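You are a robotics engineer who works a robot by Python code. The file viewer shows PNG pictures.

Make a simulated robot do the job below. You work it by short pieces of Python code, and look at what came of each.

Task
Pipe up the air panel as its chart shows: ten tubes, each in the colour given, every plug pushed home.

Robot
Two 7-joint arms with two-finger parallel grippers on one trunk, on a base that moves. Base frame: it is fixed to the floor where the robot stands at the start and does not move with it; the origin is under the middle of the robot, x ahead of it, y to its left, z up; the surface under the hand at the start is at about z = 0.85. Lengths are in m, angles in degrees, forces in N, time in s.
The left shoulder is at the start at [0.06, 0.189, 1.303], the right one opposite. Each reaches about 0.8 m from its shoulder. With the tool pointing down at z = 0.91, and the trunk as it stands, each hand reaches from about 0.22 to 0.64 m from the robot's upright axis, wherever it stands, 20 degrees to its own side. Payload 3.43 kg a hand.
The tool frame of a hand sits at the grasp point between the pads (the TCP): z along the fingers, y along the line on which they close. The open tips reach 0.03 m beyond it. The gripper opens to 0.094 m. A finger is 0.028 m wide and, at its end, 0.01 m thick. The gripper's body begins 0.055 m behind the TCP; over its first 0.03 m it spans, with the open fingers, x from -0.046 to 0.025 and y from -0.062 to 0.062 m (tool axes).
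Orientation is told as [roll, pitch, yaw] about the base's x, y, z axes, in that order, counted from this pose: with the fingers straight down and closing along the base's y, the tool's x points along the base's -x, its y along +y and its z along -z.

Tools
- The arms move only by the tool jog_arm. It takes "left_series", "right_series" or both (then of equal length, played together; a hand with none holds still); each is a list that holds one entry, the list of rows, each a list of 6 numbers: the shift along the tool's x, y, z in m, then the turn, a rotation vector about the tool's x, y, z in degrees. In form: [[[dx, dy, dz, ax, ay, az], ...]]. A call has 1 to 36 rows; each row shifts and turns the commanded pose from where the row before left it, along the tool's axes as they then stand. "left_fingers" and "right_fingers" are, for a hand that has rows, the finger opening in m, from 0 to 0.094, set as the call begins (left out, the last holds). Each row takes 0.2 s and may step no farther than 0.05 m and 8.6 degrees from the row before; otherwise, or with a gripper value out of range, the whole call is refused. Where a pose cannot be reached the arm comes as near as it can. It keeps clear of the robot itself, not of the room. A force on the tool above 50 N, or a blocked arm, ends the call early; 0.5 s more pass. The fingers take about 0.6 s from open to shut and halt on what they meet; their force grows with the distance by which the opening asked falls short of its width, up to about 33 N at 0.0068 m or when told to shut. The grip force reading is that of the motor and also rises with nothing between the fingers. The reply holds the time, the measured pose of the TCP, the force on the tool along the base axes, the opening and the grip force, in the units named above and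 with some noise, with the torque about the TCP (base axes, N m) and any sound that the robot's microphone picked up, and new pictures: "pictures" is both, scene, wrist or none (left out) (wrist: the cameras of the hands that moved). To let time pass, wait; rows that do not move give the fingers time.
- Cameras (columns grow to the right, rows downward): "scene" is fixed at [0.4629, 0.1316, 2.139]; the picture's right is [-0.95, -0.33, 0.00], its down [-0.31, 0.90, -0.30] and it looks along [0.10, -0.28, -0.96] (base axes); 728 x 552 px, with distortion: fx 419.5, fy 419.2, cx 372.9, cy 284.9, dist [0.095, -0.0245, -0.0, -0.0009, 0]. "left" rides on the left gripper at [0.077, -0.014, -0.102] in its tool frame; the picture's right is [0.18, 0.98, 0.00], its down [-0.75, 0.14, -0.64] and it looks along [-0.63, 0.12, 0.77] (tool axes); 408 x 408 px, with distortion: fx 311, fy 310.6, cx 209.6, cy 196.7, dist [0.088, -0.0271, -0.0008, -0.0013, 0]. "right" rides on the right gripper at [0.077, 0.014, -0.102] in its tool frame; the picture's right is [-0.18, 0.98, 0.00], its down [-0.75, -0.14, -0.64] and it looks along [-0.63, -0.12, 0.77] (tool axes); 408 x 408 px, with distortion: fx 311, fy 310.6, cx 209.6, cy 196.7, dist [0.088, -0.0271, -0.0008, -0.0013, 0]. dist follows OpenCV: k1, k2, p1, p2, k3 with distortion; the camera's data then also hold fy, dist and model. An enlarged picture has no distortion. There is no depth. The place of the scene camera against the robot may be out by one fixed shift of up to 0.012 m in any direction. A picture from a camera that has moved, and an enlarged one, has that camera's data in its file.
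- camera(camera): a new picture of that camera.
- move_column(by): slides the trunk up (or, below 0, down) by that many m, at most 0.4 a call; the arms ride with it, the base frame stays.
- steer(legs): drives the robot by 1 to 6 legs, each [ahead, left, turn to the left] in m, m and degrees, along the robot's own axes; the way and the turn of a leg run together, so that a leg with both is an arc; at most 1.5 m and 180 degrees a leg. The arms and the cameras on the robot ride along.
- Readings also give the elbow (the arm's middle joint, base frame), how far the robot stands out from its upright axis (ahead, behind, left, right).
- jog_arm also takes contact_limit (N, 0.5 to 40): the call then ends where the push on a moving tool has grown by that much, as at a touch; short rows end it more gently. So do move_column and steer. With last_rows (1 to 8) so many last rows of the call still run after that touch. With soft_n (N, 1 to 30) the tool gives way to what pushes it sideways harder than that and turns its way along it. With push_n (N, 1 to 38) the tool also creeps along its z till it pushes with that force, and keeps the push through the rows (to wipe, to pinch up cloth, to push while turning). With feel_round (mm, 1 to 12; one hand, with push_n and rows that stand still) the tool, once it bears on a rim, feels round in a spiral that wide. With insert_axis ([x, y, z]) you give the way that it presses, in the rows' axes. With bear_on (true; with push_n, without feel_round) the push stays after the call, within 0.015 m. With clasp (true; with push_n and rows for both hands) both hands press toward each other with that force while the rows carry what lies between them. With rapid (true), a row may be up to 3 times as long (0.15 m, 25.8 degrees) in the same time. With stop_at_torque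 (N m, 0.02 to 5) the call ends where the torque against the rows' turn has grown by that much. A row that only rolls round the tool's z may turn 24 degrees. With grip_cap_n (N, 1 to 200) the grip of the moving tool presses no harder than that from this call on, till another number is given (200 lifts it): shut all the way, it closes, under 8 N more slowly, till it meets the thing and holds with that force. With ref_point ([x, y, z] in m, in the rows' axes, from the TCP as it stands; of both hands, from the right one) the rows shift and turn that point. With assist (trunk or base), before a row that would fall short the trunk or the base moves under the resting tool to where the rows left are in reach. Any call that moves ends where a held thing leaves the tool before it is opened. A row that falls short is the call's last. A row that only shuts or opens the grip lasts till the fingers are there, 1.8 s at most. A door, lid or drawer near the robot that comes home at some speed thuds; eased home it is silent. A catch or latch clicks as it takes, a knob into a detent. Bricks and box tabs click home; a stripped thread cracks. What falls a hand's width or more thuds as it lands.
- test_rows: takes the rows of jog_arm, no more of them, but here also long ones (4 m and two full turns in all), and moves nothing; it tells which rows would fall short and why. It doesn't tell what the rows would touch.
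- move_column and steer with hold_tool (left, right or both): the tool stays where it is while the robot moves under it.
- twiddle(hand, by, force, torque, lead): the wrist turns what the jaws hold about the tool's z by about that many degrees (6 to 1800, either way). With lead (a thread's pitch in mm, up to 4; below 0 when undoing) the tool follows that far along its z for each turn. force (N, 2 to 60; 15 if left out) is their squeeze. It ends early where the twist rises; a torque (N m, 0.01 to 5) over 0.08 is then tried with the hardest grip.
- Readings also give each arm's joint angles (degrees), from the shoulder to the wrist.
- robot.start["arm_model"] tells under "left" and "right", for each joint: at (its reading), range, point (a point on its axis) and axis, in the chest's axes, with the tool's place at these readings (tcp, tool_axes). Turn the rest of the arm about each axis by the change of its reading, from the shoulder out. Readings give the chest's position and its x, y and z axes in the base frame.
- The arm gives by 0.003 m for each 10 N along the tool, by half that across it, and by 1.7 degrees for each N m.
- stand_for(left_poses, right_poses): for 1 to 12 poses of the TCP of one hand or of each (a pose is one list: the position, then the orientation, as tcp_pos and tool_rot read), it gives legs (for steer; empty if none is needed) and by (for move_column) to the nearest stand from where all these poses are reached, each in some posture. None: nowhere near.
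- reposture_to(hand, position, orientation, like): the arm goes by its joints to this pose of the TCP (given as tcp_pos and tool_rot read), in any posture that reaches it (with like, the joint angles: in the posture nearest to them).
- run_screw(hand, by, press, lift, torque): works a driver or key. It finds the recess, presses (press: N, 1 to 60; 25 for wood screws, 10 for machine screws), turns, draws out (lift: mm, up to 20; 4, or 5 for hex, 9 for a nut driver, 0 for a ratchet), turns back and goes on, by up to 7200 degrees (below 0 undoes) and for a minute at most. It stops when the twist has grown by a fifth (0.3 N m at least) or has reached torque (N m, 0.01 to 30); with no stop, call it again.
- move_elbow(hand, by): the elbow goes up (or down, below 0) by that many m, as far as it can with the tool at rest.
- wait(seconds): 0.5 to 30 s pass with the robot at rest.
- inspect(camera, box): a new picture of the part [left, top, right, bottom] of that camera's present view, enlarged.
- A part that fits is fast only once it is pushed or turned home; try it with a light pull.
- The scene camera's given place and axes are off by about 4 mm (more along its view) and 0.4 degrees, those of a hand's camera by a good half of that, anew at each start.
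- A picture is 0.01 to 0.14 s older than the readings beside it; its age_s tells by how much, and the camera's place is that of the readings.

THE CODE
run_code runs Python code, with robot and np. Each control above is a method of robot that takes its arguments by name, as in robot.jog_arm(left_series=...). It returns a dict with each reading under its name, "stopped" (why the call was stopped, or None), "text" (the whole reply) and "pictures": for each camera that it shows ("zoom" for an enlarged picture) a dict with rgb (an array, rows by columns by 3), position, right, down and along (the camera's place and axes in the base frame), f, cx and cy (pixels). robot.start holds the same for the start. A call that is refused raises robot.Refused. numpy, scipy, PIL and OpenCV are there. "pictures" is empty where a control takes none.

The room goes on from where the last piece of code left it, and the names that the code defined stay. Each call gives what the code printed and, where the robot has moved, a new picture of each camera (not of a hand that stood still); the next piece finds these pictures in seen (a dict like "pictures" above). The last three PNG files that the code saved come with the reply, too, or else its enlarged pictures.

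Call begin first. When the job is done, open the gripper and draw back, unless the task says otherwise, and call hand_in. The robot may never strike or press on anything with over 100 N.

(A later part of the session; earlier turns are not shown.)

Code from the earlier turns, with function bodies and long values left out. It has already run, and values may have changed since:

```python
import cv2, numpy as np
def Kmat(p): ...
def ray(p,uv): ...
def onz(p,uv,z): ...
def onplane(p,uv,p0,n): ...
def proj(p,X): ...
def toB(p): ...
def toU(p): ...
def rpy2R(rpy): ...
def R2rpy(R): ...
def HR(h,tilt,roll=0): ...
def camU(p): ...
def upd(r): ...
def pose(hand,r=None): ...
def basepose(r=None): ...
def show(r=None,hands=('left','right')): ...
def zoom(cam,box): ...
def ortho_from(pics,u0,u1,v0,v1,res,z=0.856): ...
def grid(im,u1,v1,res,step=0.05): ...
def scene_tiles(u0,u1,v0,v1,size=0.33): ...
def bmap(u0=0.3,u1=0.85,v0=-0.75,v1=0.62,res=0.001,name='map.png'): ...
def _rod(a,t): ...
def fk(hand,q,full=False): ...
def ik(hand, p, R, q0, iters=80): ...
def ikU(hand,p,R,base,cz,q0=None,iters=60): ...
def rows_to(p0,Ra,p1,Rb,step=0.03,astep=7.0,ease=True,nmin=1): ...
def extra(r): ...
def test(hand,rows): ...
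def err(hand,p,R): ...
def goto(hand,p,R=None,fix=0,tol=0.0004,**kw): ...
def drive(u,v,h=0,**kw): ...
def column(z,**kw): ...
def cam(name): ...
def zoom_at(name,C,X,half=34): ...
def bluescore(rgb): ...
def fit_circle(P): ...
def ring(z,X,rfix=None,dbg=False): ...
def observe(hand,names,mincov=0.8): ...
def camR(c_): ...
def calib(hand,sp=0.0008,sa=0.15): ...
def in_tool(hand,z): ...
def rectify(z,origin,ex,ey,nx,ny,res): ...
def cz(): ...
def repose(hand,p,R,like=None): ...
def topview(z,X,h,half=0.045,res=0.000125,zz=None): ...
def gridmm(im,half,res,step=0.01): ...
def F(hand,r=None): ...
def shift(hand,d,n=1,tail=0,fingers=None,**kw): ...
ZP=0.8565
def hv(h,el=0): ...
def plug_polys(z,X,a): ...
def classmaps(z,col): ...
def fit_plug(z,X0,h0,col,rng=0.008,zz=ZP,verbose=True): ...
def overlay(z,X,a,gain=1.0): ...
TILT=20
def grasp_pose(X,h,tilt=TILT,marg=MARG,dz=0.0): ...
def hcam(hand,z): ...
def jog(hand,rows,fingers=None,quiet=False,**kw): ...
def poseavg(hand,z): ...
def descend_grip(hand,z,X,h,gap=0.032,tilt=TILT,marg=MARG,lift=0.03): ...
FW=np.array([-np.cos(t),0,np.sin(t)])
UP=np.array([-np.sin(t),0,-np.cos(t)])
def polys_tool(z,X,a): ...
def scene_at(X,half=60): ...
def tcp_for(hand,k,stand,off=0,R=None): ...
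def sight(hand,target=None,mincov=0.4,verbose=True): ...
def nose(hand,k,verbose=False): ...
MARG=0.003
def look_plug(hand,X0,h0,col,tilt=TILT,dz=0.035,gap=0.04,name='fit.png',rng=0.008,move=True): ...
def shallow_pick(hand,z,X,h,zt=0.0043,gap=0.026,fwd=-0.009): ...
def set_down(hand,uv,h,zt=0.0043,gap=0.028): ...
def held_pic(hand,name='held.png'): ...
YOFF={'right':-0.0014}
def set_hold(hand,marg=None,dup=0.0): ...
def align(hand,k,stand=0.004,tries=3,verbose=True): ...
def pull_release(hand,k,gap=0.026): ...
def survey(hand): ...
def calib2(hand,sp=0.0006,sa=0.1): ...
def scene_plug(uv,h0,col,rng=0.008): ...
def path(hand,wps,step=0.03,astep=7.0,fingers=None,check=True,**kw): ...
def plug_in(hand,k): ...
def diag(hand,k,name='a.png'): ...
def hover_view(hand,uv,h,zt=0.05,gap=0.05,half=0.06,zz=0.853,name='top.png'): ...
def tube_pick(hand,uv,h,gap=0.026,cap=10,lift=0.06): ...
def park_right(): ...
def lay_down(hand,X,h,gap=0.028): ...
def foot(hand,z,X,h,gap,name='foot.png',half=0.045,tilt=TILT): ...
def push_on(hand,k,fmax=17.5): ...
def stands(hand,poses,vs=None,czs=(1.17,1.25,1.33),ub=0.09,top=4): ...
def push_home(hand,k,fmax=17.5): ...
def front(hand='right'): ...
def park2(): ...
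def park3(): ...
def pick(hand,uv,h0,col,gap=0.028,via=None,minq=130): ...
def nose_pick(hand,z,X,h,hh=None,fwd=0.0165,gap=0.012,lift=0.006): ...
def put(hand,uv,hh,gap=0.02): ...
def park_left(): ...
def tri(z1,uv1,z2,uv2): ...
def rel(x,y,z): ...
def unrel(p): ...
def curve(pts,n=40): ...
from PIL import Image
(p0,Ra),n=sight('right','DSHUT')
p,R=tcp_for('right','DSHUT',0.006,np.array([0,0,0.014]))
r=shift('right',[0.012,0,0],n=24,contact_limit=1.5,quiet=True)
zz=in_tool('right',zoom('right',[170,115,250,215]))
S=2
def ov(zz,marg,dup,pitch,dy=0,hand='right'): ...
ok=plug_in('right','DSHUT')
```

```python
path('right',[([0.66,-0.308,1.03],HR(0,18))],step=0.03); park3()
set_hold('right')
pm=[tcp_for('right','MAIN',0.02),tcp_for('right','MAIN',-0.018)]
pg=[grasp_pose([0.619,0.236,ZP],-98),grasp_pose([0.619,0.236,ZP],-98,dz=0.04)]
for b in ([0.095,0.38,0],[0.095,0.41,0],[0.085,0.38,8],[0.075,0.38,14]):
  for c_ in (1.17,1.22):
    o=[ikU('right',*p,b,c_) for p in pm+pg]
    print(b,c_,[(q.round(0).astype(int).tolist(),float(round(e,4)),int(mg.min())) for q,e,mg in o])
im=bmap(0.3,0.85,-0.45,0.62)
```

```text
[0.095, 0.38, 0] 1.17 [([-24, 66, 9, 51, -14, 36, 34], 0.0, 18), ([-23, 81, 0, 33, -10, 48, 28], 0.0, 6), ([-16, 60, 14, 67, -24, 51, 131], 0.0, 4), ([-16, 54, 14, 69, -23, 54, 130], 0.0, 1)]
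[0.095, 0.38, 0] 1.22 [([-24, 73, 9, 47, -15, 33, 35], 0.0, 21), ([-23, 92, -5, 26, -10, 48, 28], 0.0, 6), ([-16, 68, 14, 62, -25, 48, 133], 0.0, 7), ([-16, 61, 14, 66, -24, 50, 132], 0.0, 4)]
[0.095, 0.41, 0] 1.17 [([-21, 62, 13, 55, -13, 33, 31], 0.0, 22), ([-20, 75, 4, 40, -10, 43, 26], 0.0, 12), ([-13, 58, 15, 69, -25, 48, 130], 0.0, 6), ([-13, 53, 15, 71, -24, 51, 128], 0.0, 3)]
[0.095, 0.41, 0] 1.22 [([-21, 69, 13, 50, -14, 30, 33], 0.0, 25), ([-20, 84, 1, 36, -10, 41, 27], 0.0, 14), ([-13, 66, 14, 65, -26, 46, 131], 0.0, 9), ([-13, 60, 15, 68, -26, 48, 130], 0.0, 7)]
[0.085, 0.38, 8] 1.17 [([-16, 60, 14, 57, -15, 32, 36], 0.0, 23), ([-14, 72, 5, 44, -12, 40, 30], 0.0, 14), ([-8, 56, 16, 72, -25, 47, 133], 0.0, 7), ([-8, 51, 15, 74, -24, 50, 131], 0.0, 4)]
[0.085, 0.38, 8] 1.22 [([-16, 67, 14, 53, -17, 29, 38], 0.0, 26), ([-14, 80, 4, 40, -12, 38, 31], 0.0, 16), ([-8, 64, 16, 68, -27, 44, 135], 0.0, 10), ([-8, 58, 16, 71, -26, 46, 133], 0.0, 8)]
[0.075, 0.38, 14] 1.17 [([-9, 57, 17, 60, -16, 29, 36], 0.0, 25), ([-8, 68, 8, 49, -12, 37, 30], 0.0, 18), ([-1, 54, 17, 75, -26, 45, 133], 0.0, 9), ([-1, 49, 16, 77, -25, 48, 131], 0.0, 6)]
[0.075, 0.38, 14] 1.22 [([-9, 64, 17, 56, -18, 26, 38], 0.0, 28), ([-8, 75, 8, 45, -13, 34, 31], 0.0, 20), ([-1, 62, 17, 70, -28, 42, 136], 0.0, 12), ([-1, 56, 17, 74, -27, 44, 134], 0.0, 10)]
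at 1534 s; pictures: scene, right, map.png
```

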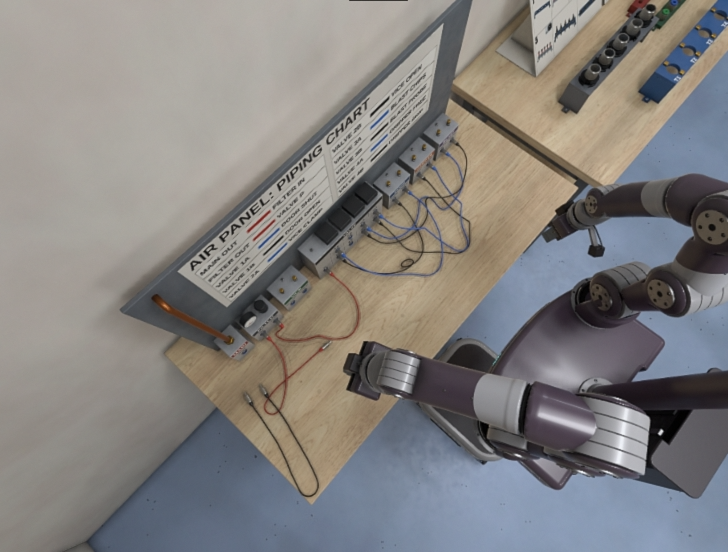

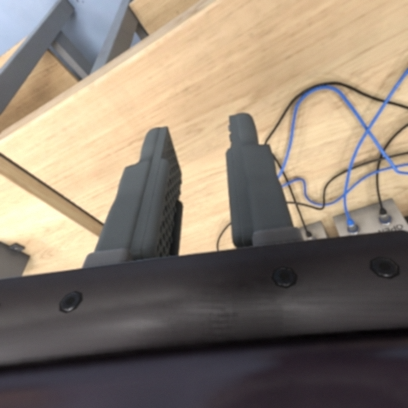

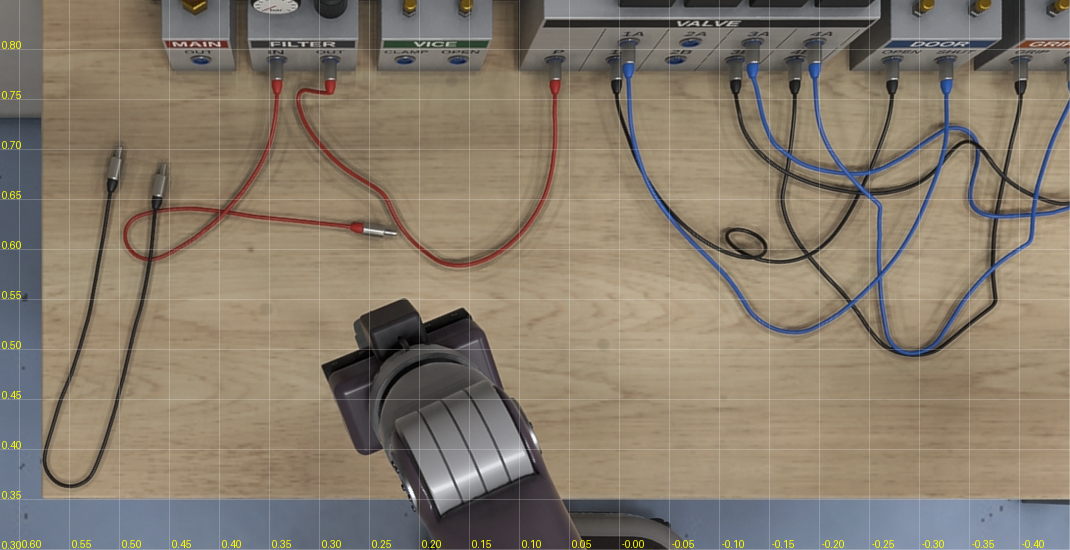

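```python
path('right',[(rel(0.34,-0.25,1.12),HR(-10,10))],step=0.04)
drive(0.095,0.40,contact_limit=8); column(1.225); show()
X0,h1,im=scene_plug((0.692,0.502),-8,'black'); Image.fromarray(im).resize((300,300)).save('a.png')
print([ikU('right',*grasp_pose(X0,h1,dz=d),basepose(),cz()) for d in (0,0.035,0.1)])
```

```text
t 1545.6 stopped None base [ 0.0973  0.3977 -0.76  ] chest z 1.2245
  left [0.4713 0.7161 1.2654] [ -0.1 -24.1  21.8] F [-0.3  0.5 -0.8] gap 0.0066 grip 25.2 q [24.2, -17.4, 20.3, 111.6, 1.1, 41.3, -2.2]
  right [0.4393 0.1435 1.0934] [ -0.2  -9.8 -10.3] F [-0.5 -0.4  0.5] gap 0.0263 grip 0.1 q [11.5, -0.3, 23.7, 127.0, 0.6, 19.8, -2.7]
plug [0.6908 0.5019 0.8565] -12.5 shift [-1.2 -0.1 -4.5] quality 214
[(array([-36.27  ,  80.9876,   5.8287,  43.4969, -24.0138,  38.5016,  65.4485]), np.float64(5.3804534970122236e-17), array([ 92.73  ,  74.0124,  31.8287,  41.4969, 139.9862,  16.4984, 106.5515])), (array([-36.2669,  74.4725,   7.4029,  47.5759, -23.582 ,  39.2893,  64.8912]), np.float64(3.4469988473331066e-16), array([ 92.7331,  80.5275,  33.4029,  45.5759, 140.418 ,  15.7107, 107.1088])), (array([-36.2612,  64.7867,   8.6793,  52.0845, -21.8524,  42.8861,  62.5931]), np.float64(2.5912876537476273e-16), array([ 92.7388,  82.7867,  34.6793,  50.0845, 142.1476,  12.1139, 109.4069]))]
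at 1546 s; pictures: scene, right, left, a.png
```

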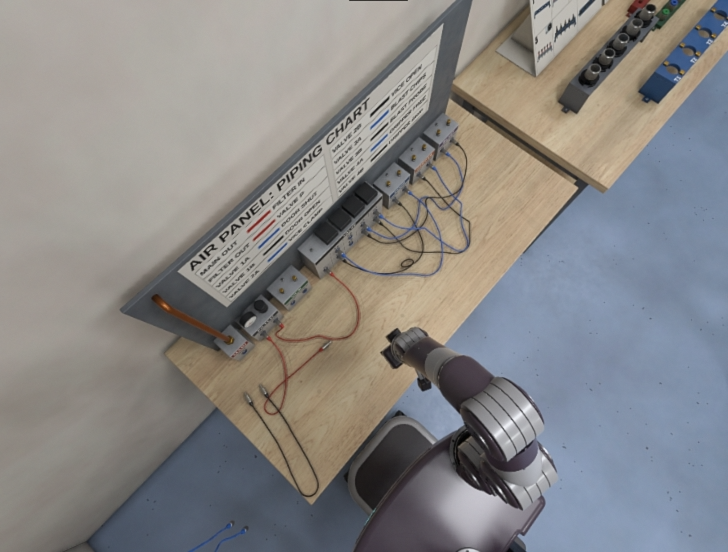

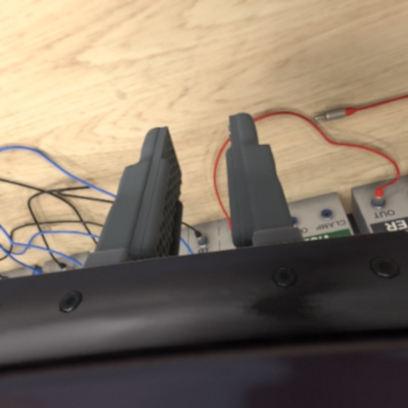

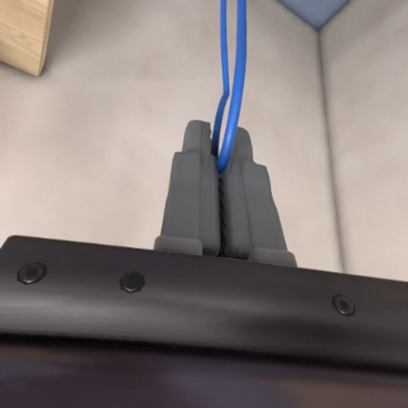

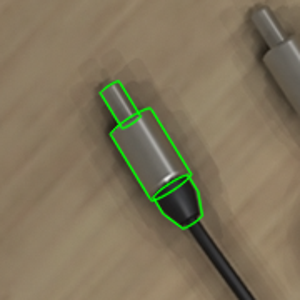

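```python
p,R=grasp_pose(X0,h1,TILT,MARG,dz=0.10)
path('right',[([0.56,0.33,1.05],HR(-10,14)),(p,HR(h1,16))],step=0.04)
z,X,h,ql=look_plug('right',X0,h1,'black'); foot('right',z,X,h,0.026); show()
```

```text
plug [0.6963 0.5039 0.8565] -15.2 shift [ 2.4 -1.1 -2.7] quality 185
t 1550.8 stopped None base [ 0.0973  0.3977 -0.76  ] chest z 1.2243
  left [0.4719 0.7183 1.2627] [ -0.  -23.9  21.6] F [ 0.3 -0.6 -0.4] gap 0.0066 grip 25.2 q [24.1, -17.5, 20.3, 111.8, 1.1, 41.3, -2.2]
  right [0.6682 0.5126 0.9185] [ -0.2 -19.7 -12.6] F [0.3 1.  0. ] gap 0.0405 grip 0.1 q [-36.5, 74.1, 9.8, 44.0, -22.6, 41.0, 63.9]
at 1551 s; pictures: scene, right, fit.png, foot.png
```

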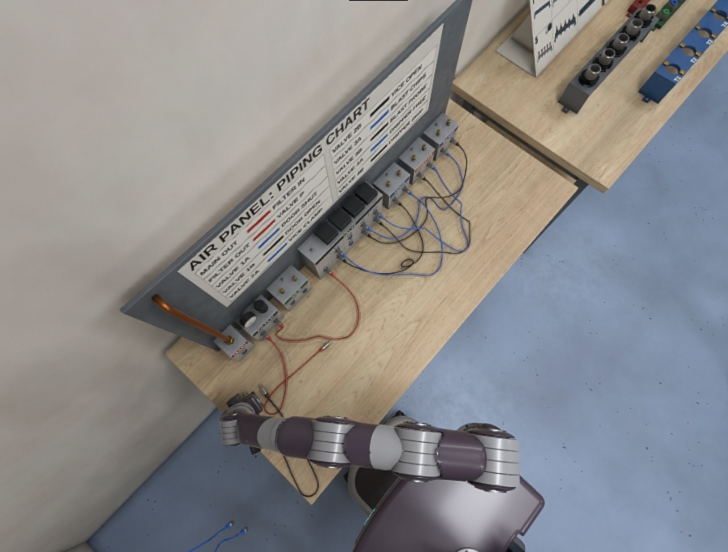

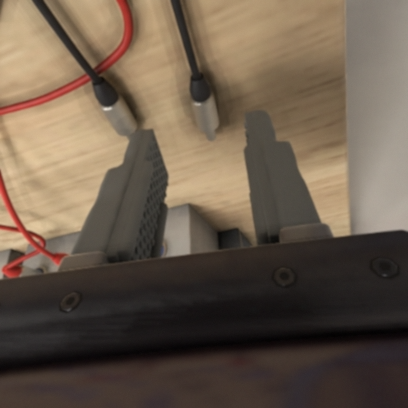

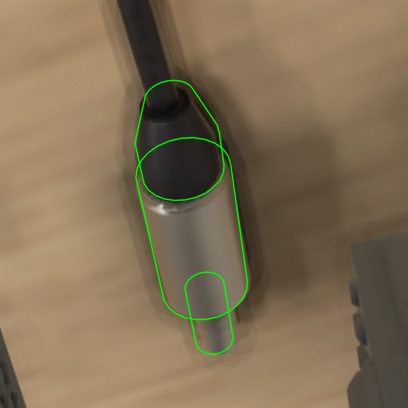

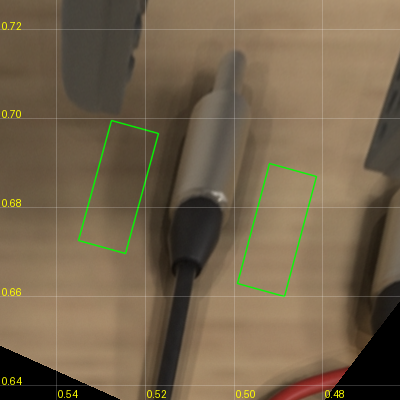

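```python
descend_grip('right',z,X,h,gap=0.026); set_hold('right'); held_pic('right')
path('right',[([0.66,0.49,0.96],HR(-12,20)),([0.66,0.36,1.0],HR(-10,20)),([0.66,0.24,1.0],HR(-10,20))],step=0.015); show(hands=('right',))
im=bmap(0.3,0.85,-0.2,0.62)
```

```text
touch z err 0.3 mm
gap 0.0112 grip 33.2 F [0.1 0.3 0.4]
lifted gap 0.0112 F [-0.3 -0.4 -0.5]
t 1563.2 stopped None base [ 0.0973  0.3977 -0.76  ] chest z 1.2243
  right [0.6602 0.2384 0.9984] [ -0.1 -20.3 -10.2] F [0.2 0.3 0. ] gap 0.0111 grip 33.0 q [-6.7, 37.9, 24.3, 82.6, -19.8, 16.6, 34.1]
at 1563 s; pictures: scene, right, held.png, map.png
```

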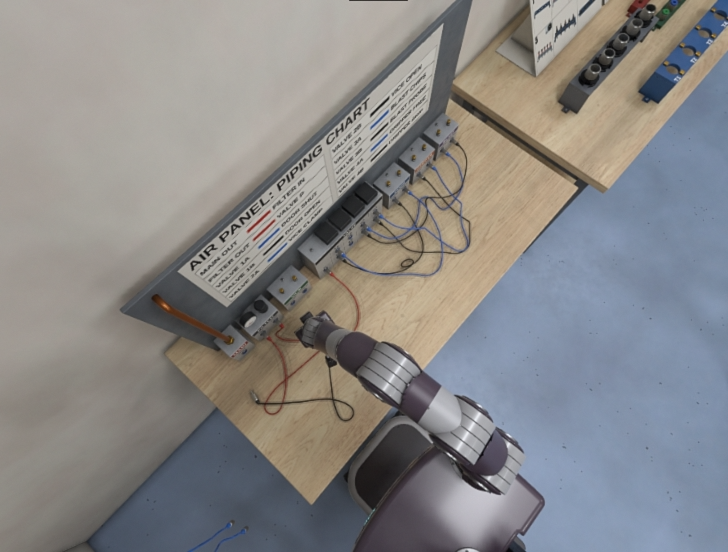

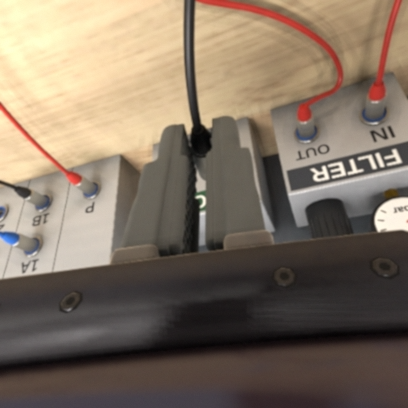

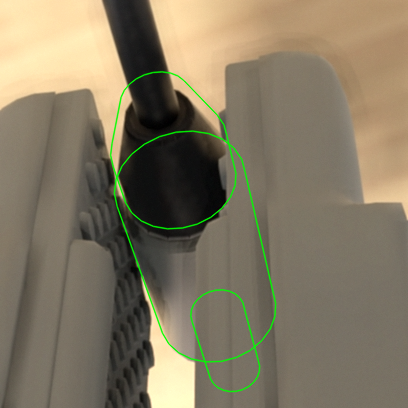

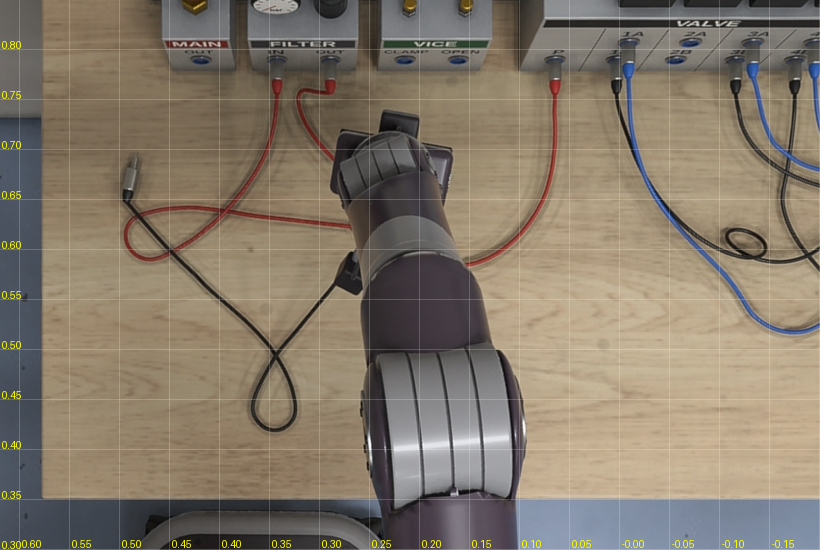

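```python
goto('right',[0.64,0.24,1.03],HR(0,20),step=0.015)
column(1.25)
drive(0.095,0.26,contact_limit=8); show(hands=('right',))
im=bmap(0.3,0.85,-0.2,0.62)
```

```text
t 1569.1 stopped None base [ 0.0918  0.2623 -1.06  ] chest z 1.2466
  right [0.6387 0.1033 1.0567] [  0.1 -19.5  -0.2] F [ 0.6  0.5 -0.2] gap 0.0112 grip 33.0 q [-5.5, 32.6, 20.0, 91.8, -5.0, 16.2, 9.2]
at 1569 s; pictures: scene, right, left, map.png
```

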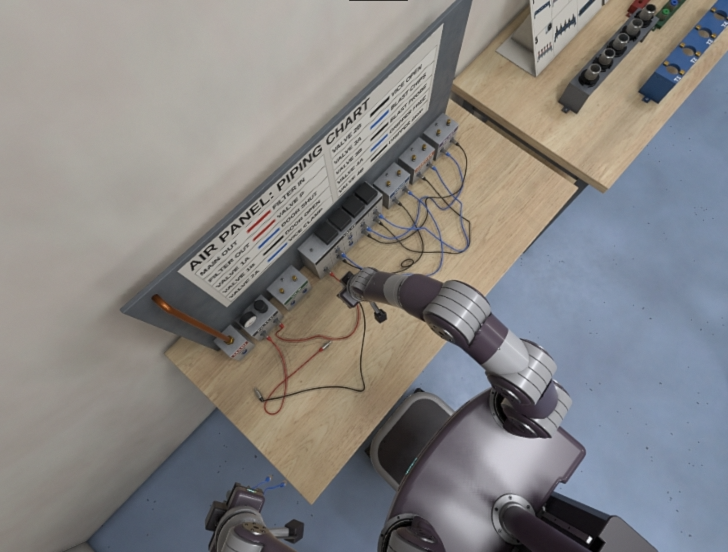

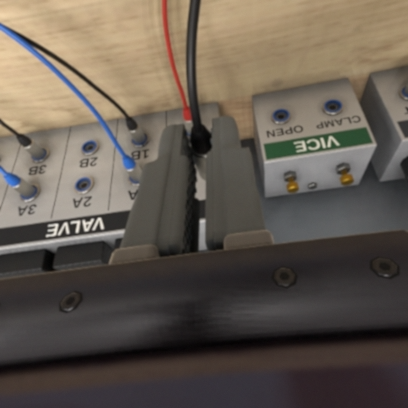

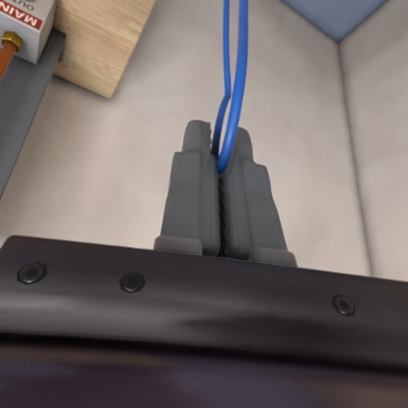

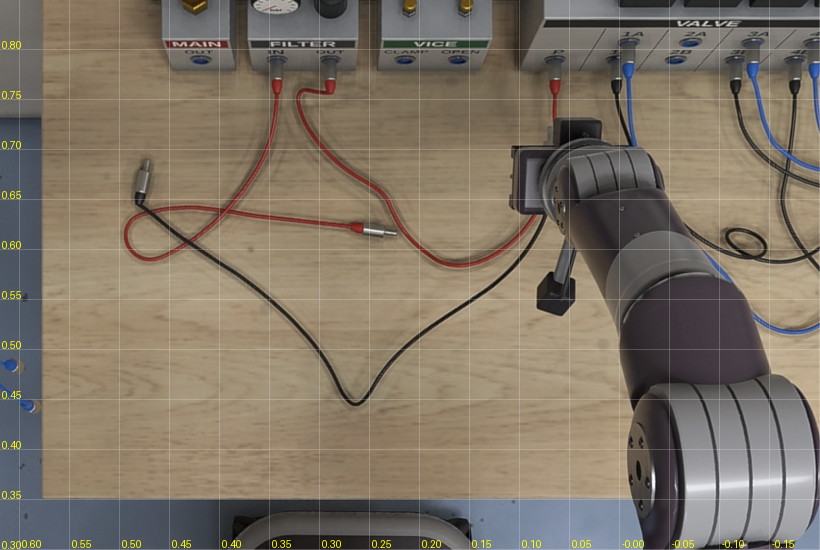

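```python
drive(0.095,0.12,contact_limit=8); show()
set_hold('right',0.0035)
p,R=tcp_for('right','2B',0.014)
path('right',[(p+[-0.02,0,0.07],R)],step=0.02)
path('right',[(p,R)],step=0.01,contact_limit=4); diag('right','2B'); held_pic('right'); show(hands=('right',))
```

```text
t 1576.9 stopped None base [0.0972 0.1178 0.34  ] chest z 1.2485
  left [0.4676 0.4426 1.2884] [ -0.2 -24.   22.7] F [-1.1 -0.5  0.2] gap 0.0067 grip 25.4 q [24.2, -17.9, 20.9, 111.1, 1.1, 41.8, -2.3]
  right [ 0.644  -0.03    1.0574] [  0.1 -19.5   0.8] F [ 1.3  0.2 -0.4] gap 0.0112 grip 32.9 q [-5.5, 32.6, 20.0, 91.8, -5.0, 16.2, 9.2]
rings  1B(0.5,0.3 r8.43 c0.7) 4B(0.9,0.2 r8.31 c0.6) | corr [-0.4 -0.5 -0. ] cost 0.7
mm/px 0.06668235663293323
t 1582.1 stopped None base [0.0972 0.1178 0.34  ] chest z 1.2485
  right [ 0.7285 -0.0443  0.9169] [  0.1 -20.    0.2] F [-0.1  0.2  0.8] gap 0.0112 grip 33.2 q [-3.0, 66.1, 14.7, 61.5, -3.1, 17.7, 5.8]
at 1583 s; pictures: scene, right, left, a.png, held.png
```

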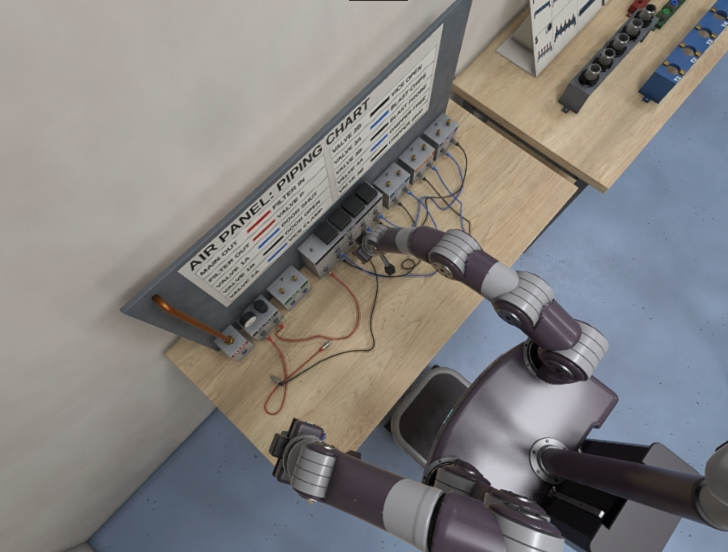

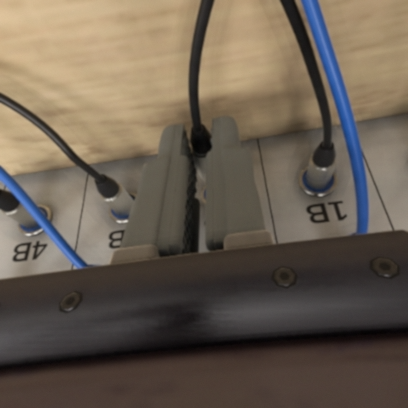

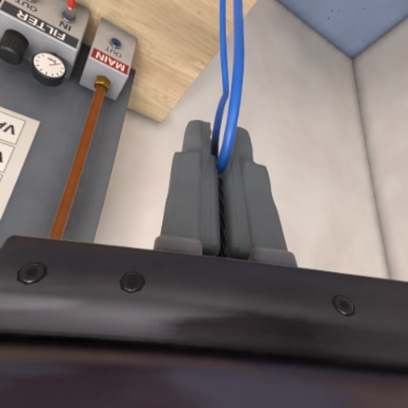

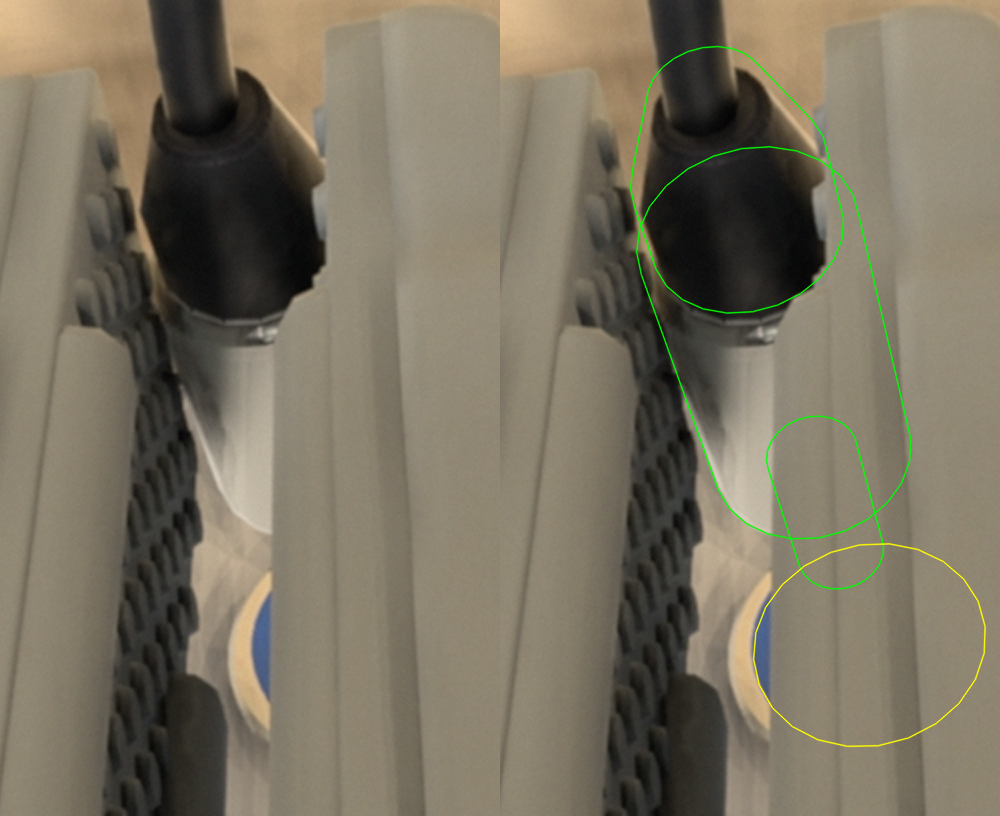

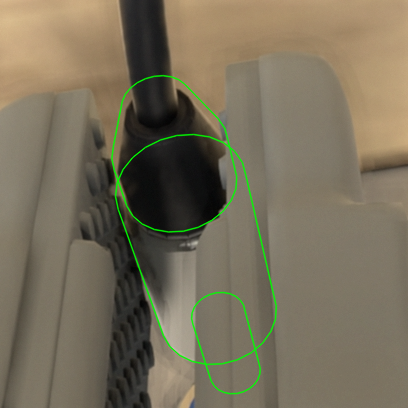

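```python
ok=plug_in('right','2B'); print(ok); show(hands=('right',))
```

```text
rings  1B(0.6,0.2 r8.42 c0.7) 4B(0.9,0.2 r8.42 c0.6) | corr [-0.3 -0.6  0. ] cost 0.4
aligned, last error [ 0.2 -0.9 -0.5] rings 3
first touch at [ 2.2 -0.  -0.7] F [-0.3  0.8 -0.2]
 nudged to [ 4.3  0.  -0.7] F [-3.7  0.9  0.3]
looks to be on the face
False
t 1597.7 stopped None base [0.0972 0.1178 0.34  ] chest z 1.248
  right [ 0.7451 -0.0452  0.9159] [  0.1 -20.3   0.1] F [-3.7  0.9  0.3] gap 0.0111 grip 32.7 q [-2.9, 70.2, 12.1, 56.3, -2.6, 21.2, 5.1]
at 1598 s; pictures: scene, right, 2494_zoom.png, 2495_zoom.png, 2496_zoom.png
```

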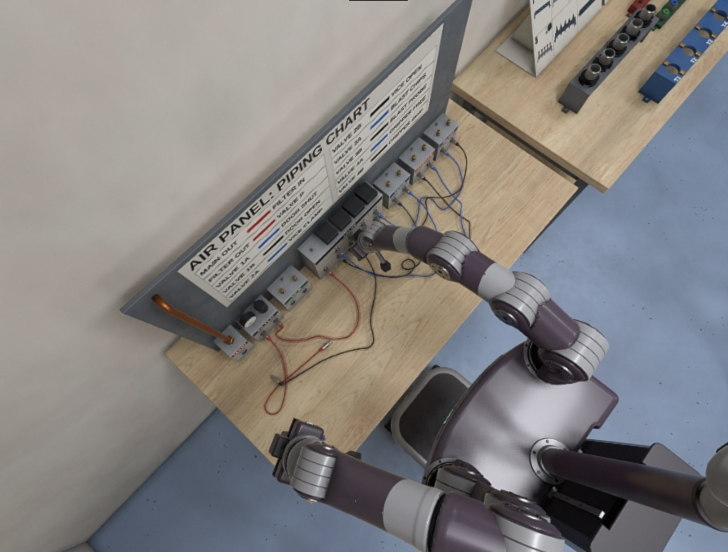

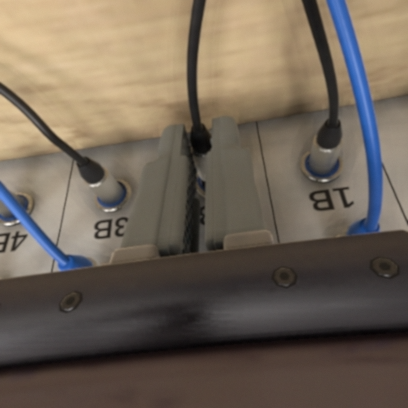

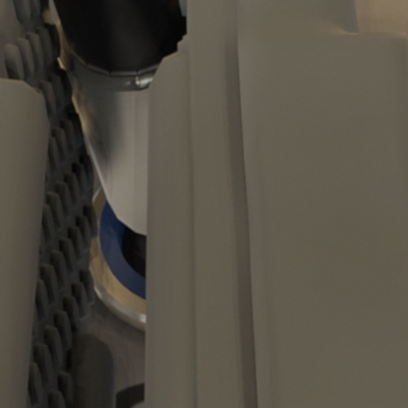

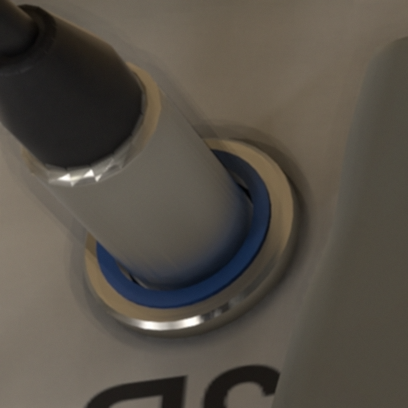

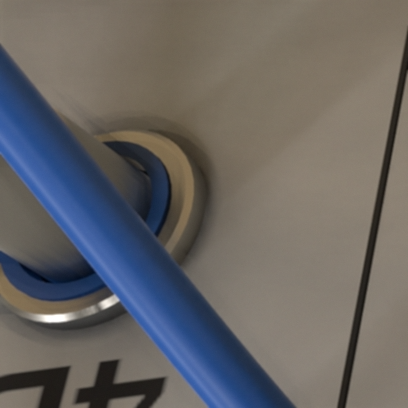

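```python
diag('right','2B')
for i in range(2):
    r=shift('right',[0.001,0,0],n=1,tail=3); print(F('right').round(1),nose('right','2B')[0].round(1))
```

```text
rings  1B(-0.1,0.9 r8.45 c0.7) 3B(-0.2,0.6 r8.42 c0.6) 4B(-0.1,0.7 r8.36 c0.6) | corr [-0.1  0.2 -0.6] cost 0.8
mm/px 0.06668235663293323
[-2.2  1.5 -0.6] [ 6.6 -0.1 -0.7]
[-2.8  0.7 -1.2] [ 6.8 -0.  -0.5]
at 1600 s; pictures: scene, a.png
```

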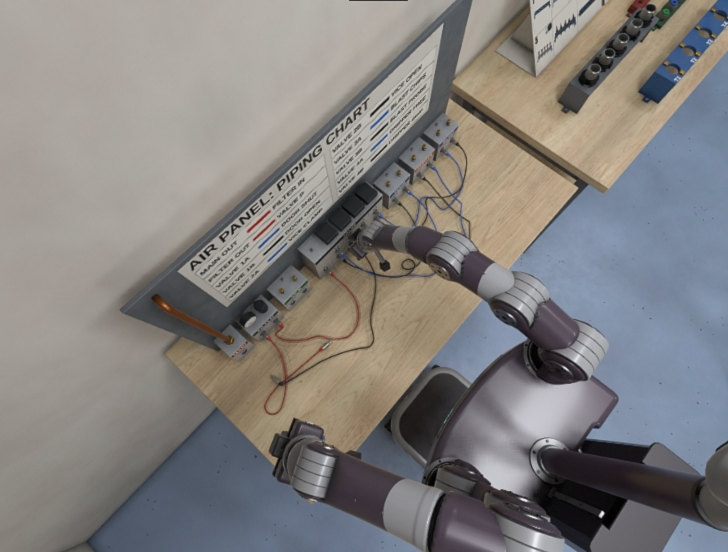

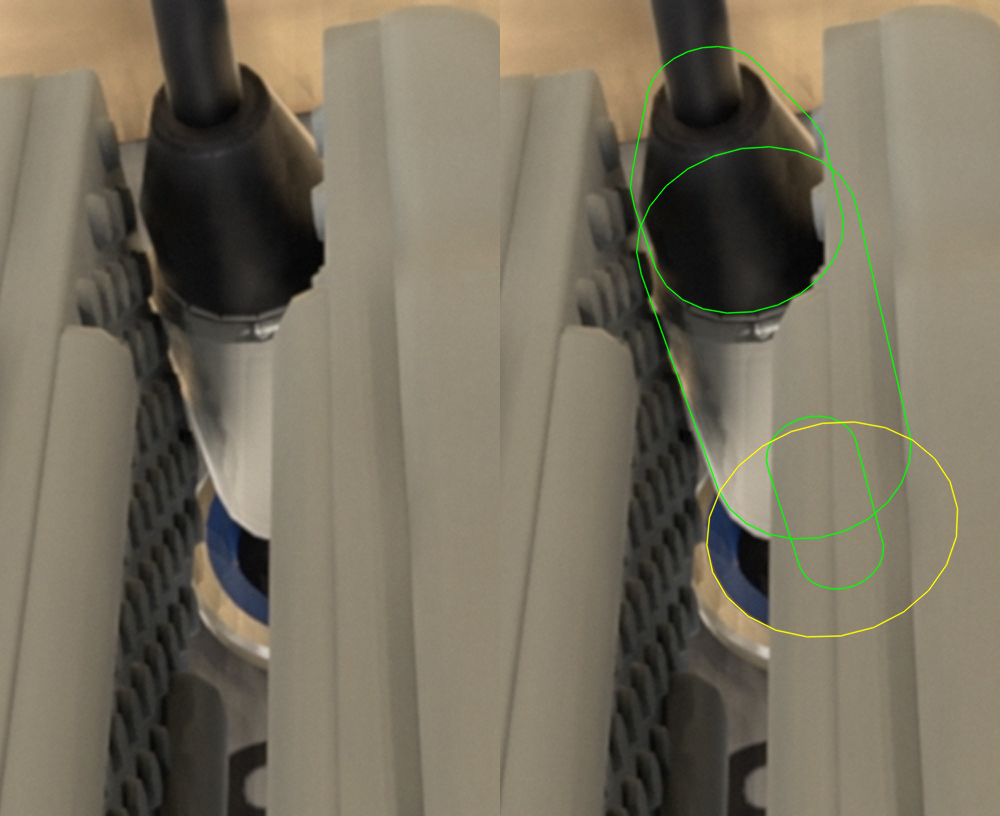

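```python
s=push_on('right','2B'); 
if s: print(pull_release('right','2B'))
```

```text
NOTE: heard: snap
push ['4.8', '5.9', '6.7', '8.2', '7.6', '9.6', '8.0', '10.7', '11.5', '11.3', '10.2', '9.6', 'SNAP', '10.4', '10.8', '13.9'] F [-13.9   1.4   0.2] nose [15.1 -0.  -1.1] [ -0.  -19.4   0.1]
pull ['-3.8', '-2.0', '0.3', '2.1', '6.7'] depth 15.1 -> 15.2 HOLDS
True
at 1622 s; pictures: scene, right, home.png
```

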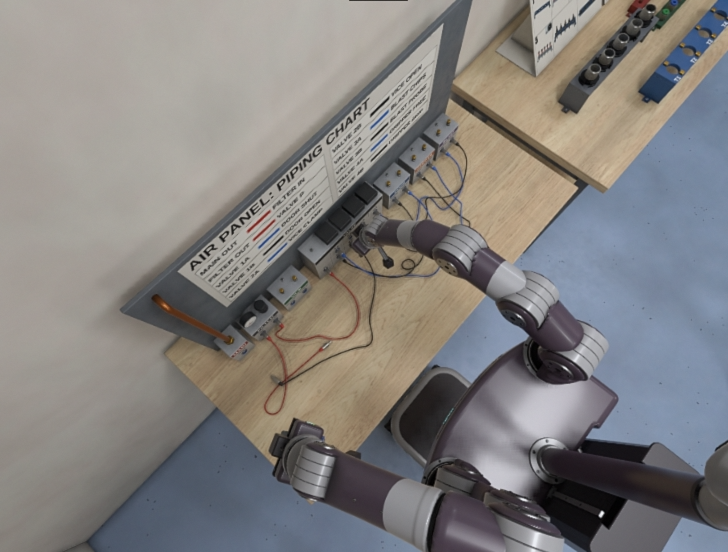

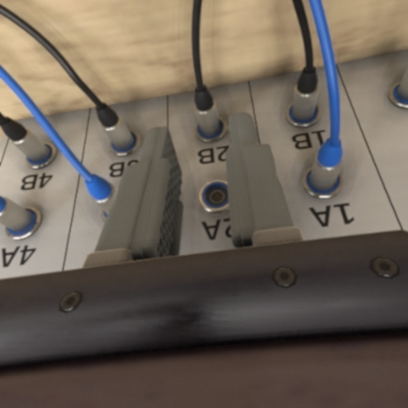

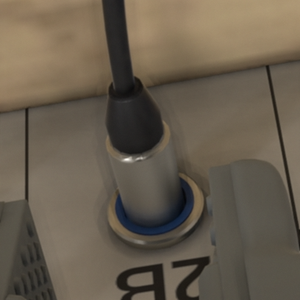

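```python
path('right',[([0.66,-0.046,1.04],HR(0,18)),(rel(0.34,-0.25,1.12),HR(-10,10))],step=0.035)
drive(0.095,0.39,contact_limit=8); column(1.225); show()
im=bmap(0.45,0.82,0.1,0.58,res=0.0006)
```

```text
t 1632.0 stopped None base [0.0984 0.3836 0.24  ] chest z 1.2289
  left [0.4653 0.7136 1.2656] [ -0.1 -24.1  22.6] F [ 0.   0.2 -0.3] gap 0.0067 grip 24.9 q [24.1, -18.2, 21.7, 111.0, 1.1, 41.3, -2.2]
  right [0.4385 0.1403 1.0988] [  0.2  -9.8 -10. ] F [-0.3 -0.1  0.2] gap 0.0262 grip 0.1 q [12.3, -2.0, 24.9, 127.4, 1.7, 19.8, -3.8]
at 1632 s; pictures: scene, right, left, map.png
```

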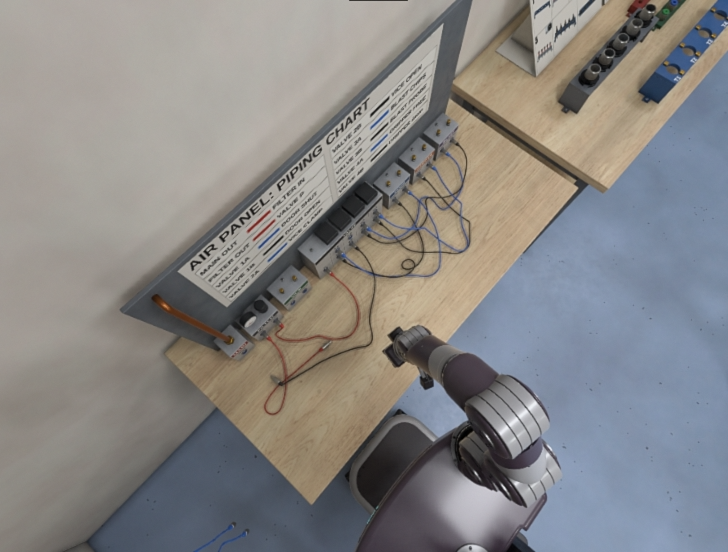

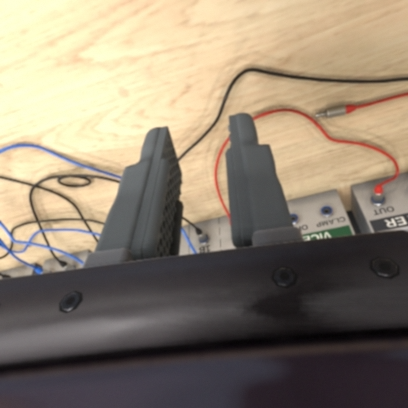

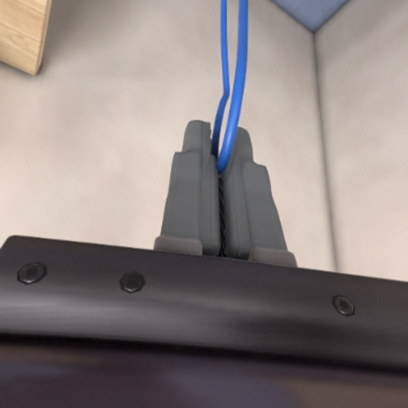

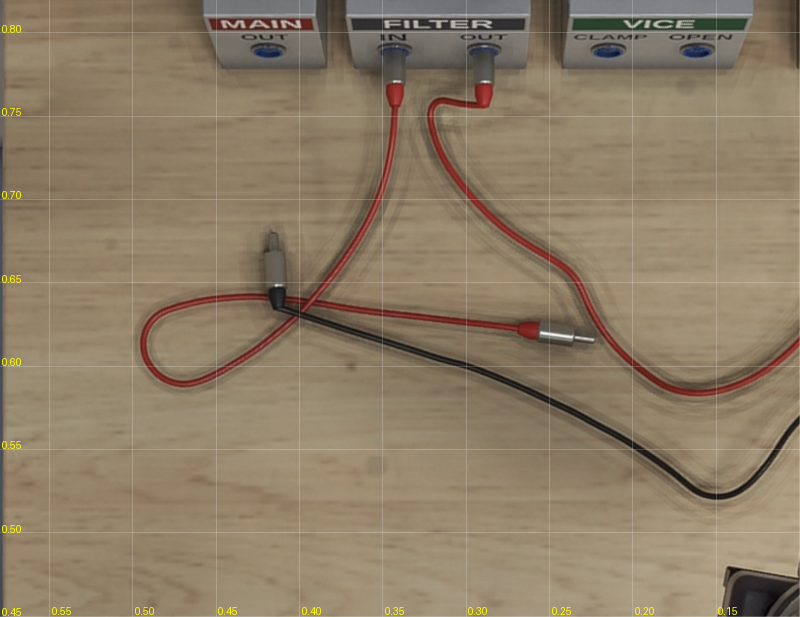

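```python
X0,h1,im=scene_plug((0.669,0.415),3,'black')
p,R=grasp_pose(X0,h1,TILT,MARG,dz=0.10)
path('right',[([0.55,0.30,1.05],HR(-5,14)),(p,HR(h1,16))],step=0.04)
z,X,h,ql=look_plug('right',X0,h1,'black'); foot('right',z,X,h,0.026); show(hands=('right',))
```

```text
plug [0.6682 0.4152 0.8565] 4.5 shift [-0.8  0.2  1.5] quality 177
plug [0.6748 0.4163 0.8565] 3.1 shift [ 3.6 -1.9 -1.4] quality 128
t 1640.8 stopped None base [0.0984 0.3836 0.24  ] chest z 1.2271
  right [0.6449 0.415  0.9168] [  0.1 -20.    4.4] F [ 0.1 -0.2 -0.9] gap 0.0402 grip 0.0 q [-26.5, 53.4, 25.8, 67.6, -27.1, 16.2, 47.1]
at 1641 s; pictures: scene, right, fit.png, foot.png
```

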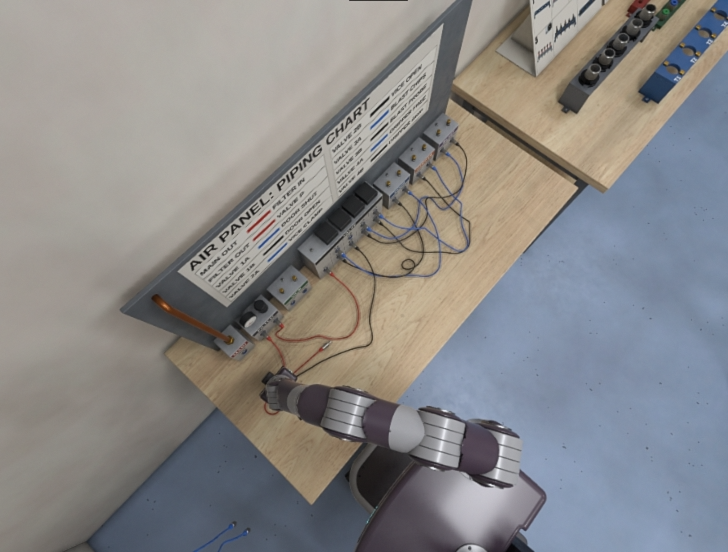

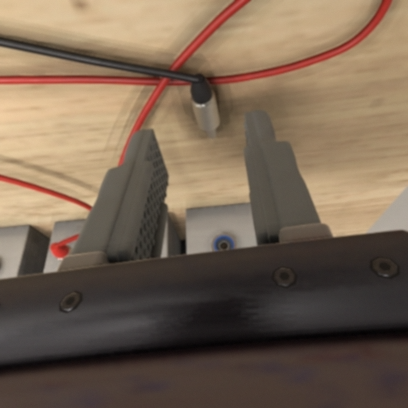

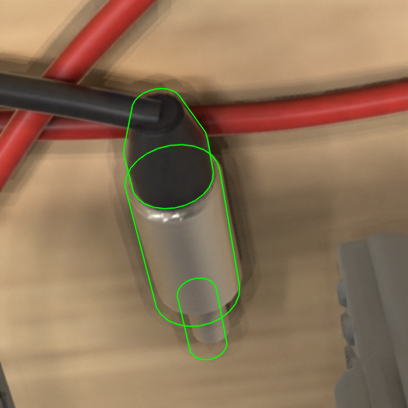

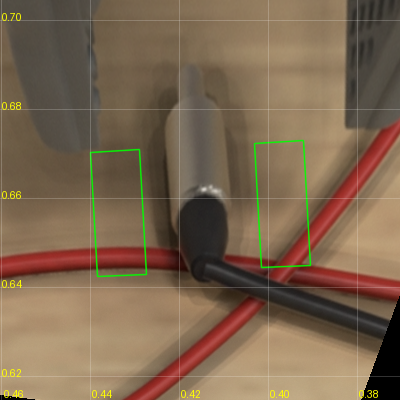

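```python
shallow_pick('right',z,X,h,zt=0.002,gap=0.026,fwd=-0.004)
shift('right',[0,0,0.025],n=3)
path('right',[([0.60,0.39,0.92],HR(20,0)),([0.555,0.35,0.91],HR(45,0))],step=0.015); show(hands=('right',))
```

```text
no touch -0.00019999999999997797
gap 0.012 9.5
gap 0.012
t 1652.0 stopped None base [0.0984 0.3836 0.24  ] chest z 1.2275
  right [0.5534 0.3486 0.9087] [ 0.   0.  44.8] F [-0.1 -0.1 -1.3] gap 0.012 grip 10.0 q [-20.6, 47.9, 24.9, 82.7, -0.1, 24.4, -24.1]
at 1652 s; pictures: scene, right
```

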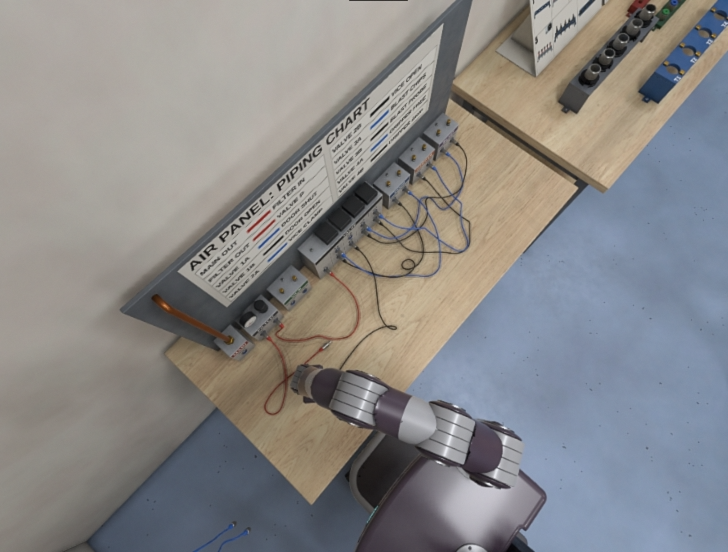

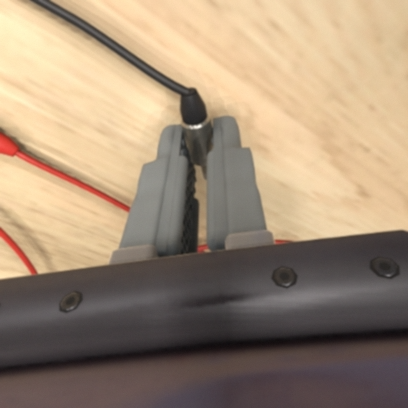

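```python
set_down('right',(0.565,0.36),50,zt=0.002)
shift('right',[0,0,0.02],n=2,tail=3)
path('right',[([0.50,0.22,1.0],HR(40,12))],step=0.03)
im=bmap(0.35,0.82,-0.1,0.58,res=0.0008)
```

```text
touch 0.0006
at 1662 s; pictures: scene, right, map.png
```

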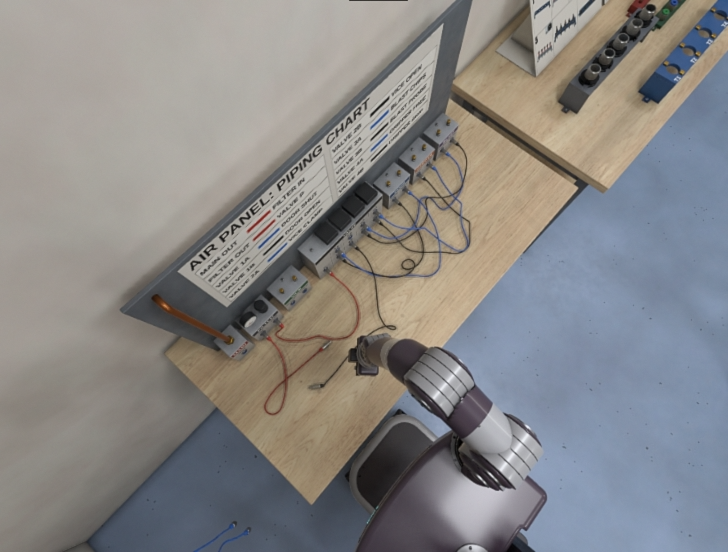

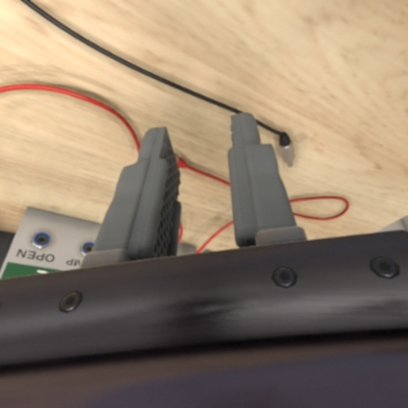

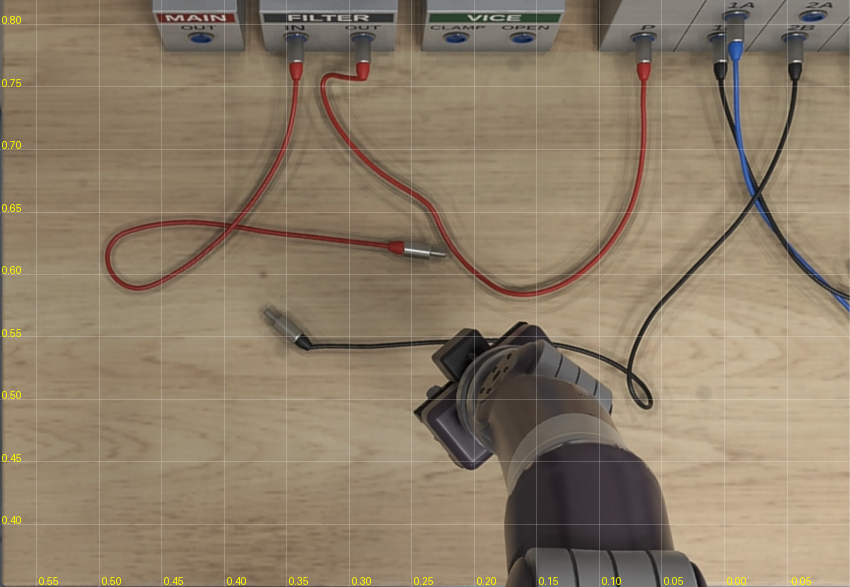

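```python
X0,h1,im=scene_plug((0.566,0.36),48,'black')
print([ikU('right',*grasp_pose(X0,h1,dz=d),basepose(),cz())[0].round() for d in (0,0.035,0.1)])
z,X,h,ql=look_plug('right',X0,h1,'black'); foot('right',z,X,h,0.026); show(hands=('right',))
```

```text
plug [0.5628 0.358  0.8565] 51.4 shift [-3.2 -2.   3.4] quality 169
[array([ -14.,   31.,   64.,   67.,   77.,   12., -112.]), array([ -14.,   26.,   59.,   75.,   70.,   13., -105.]), array([-14.,  21.,  46.,  90.,  58.,  14., -92.])]
plug [0.5694 0.3584 0.8565] 50.6 shift [ 3.6 -2.6 -0.7] quality 175
t 1664.1 stopped None base [0.0984 0.3836 0.24  ] chest z 1.2265
  right [0.5504 0.339  0.9162] [  0.2 -20.   51. ] F [-0.2  0.9  0.9] gap 0.0399 grip 0.1 q [-13.5, 21.7, 67.4, 66.8, 56.9, 14.5, -91.8]
at 1664 s; pictures: scene, right, fit.png, foot.png
```

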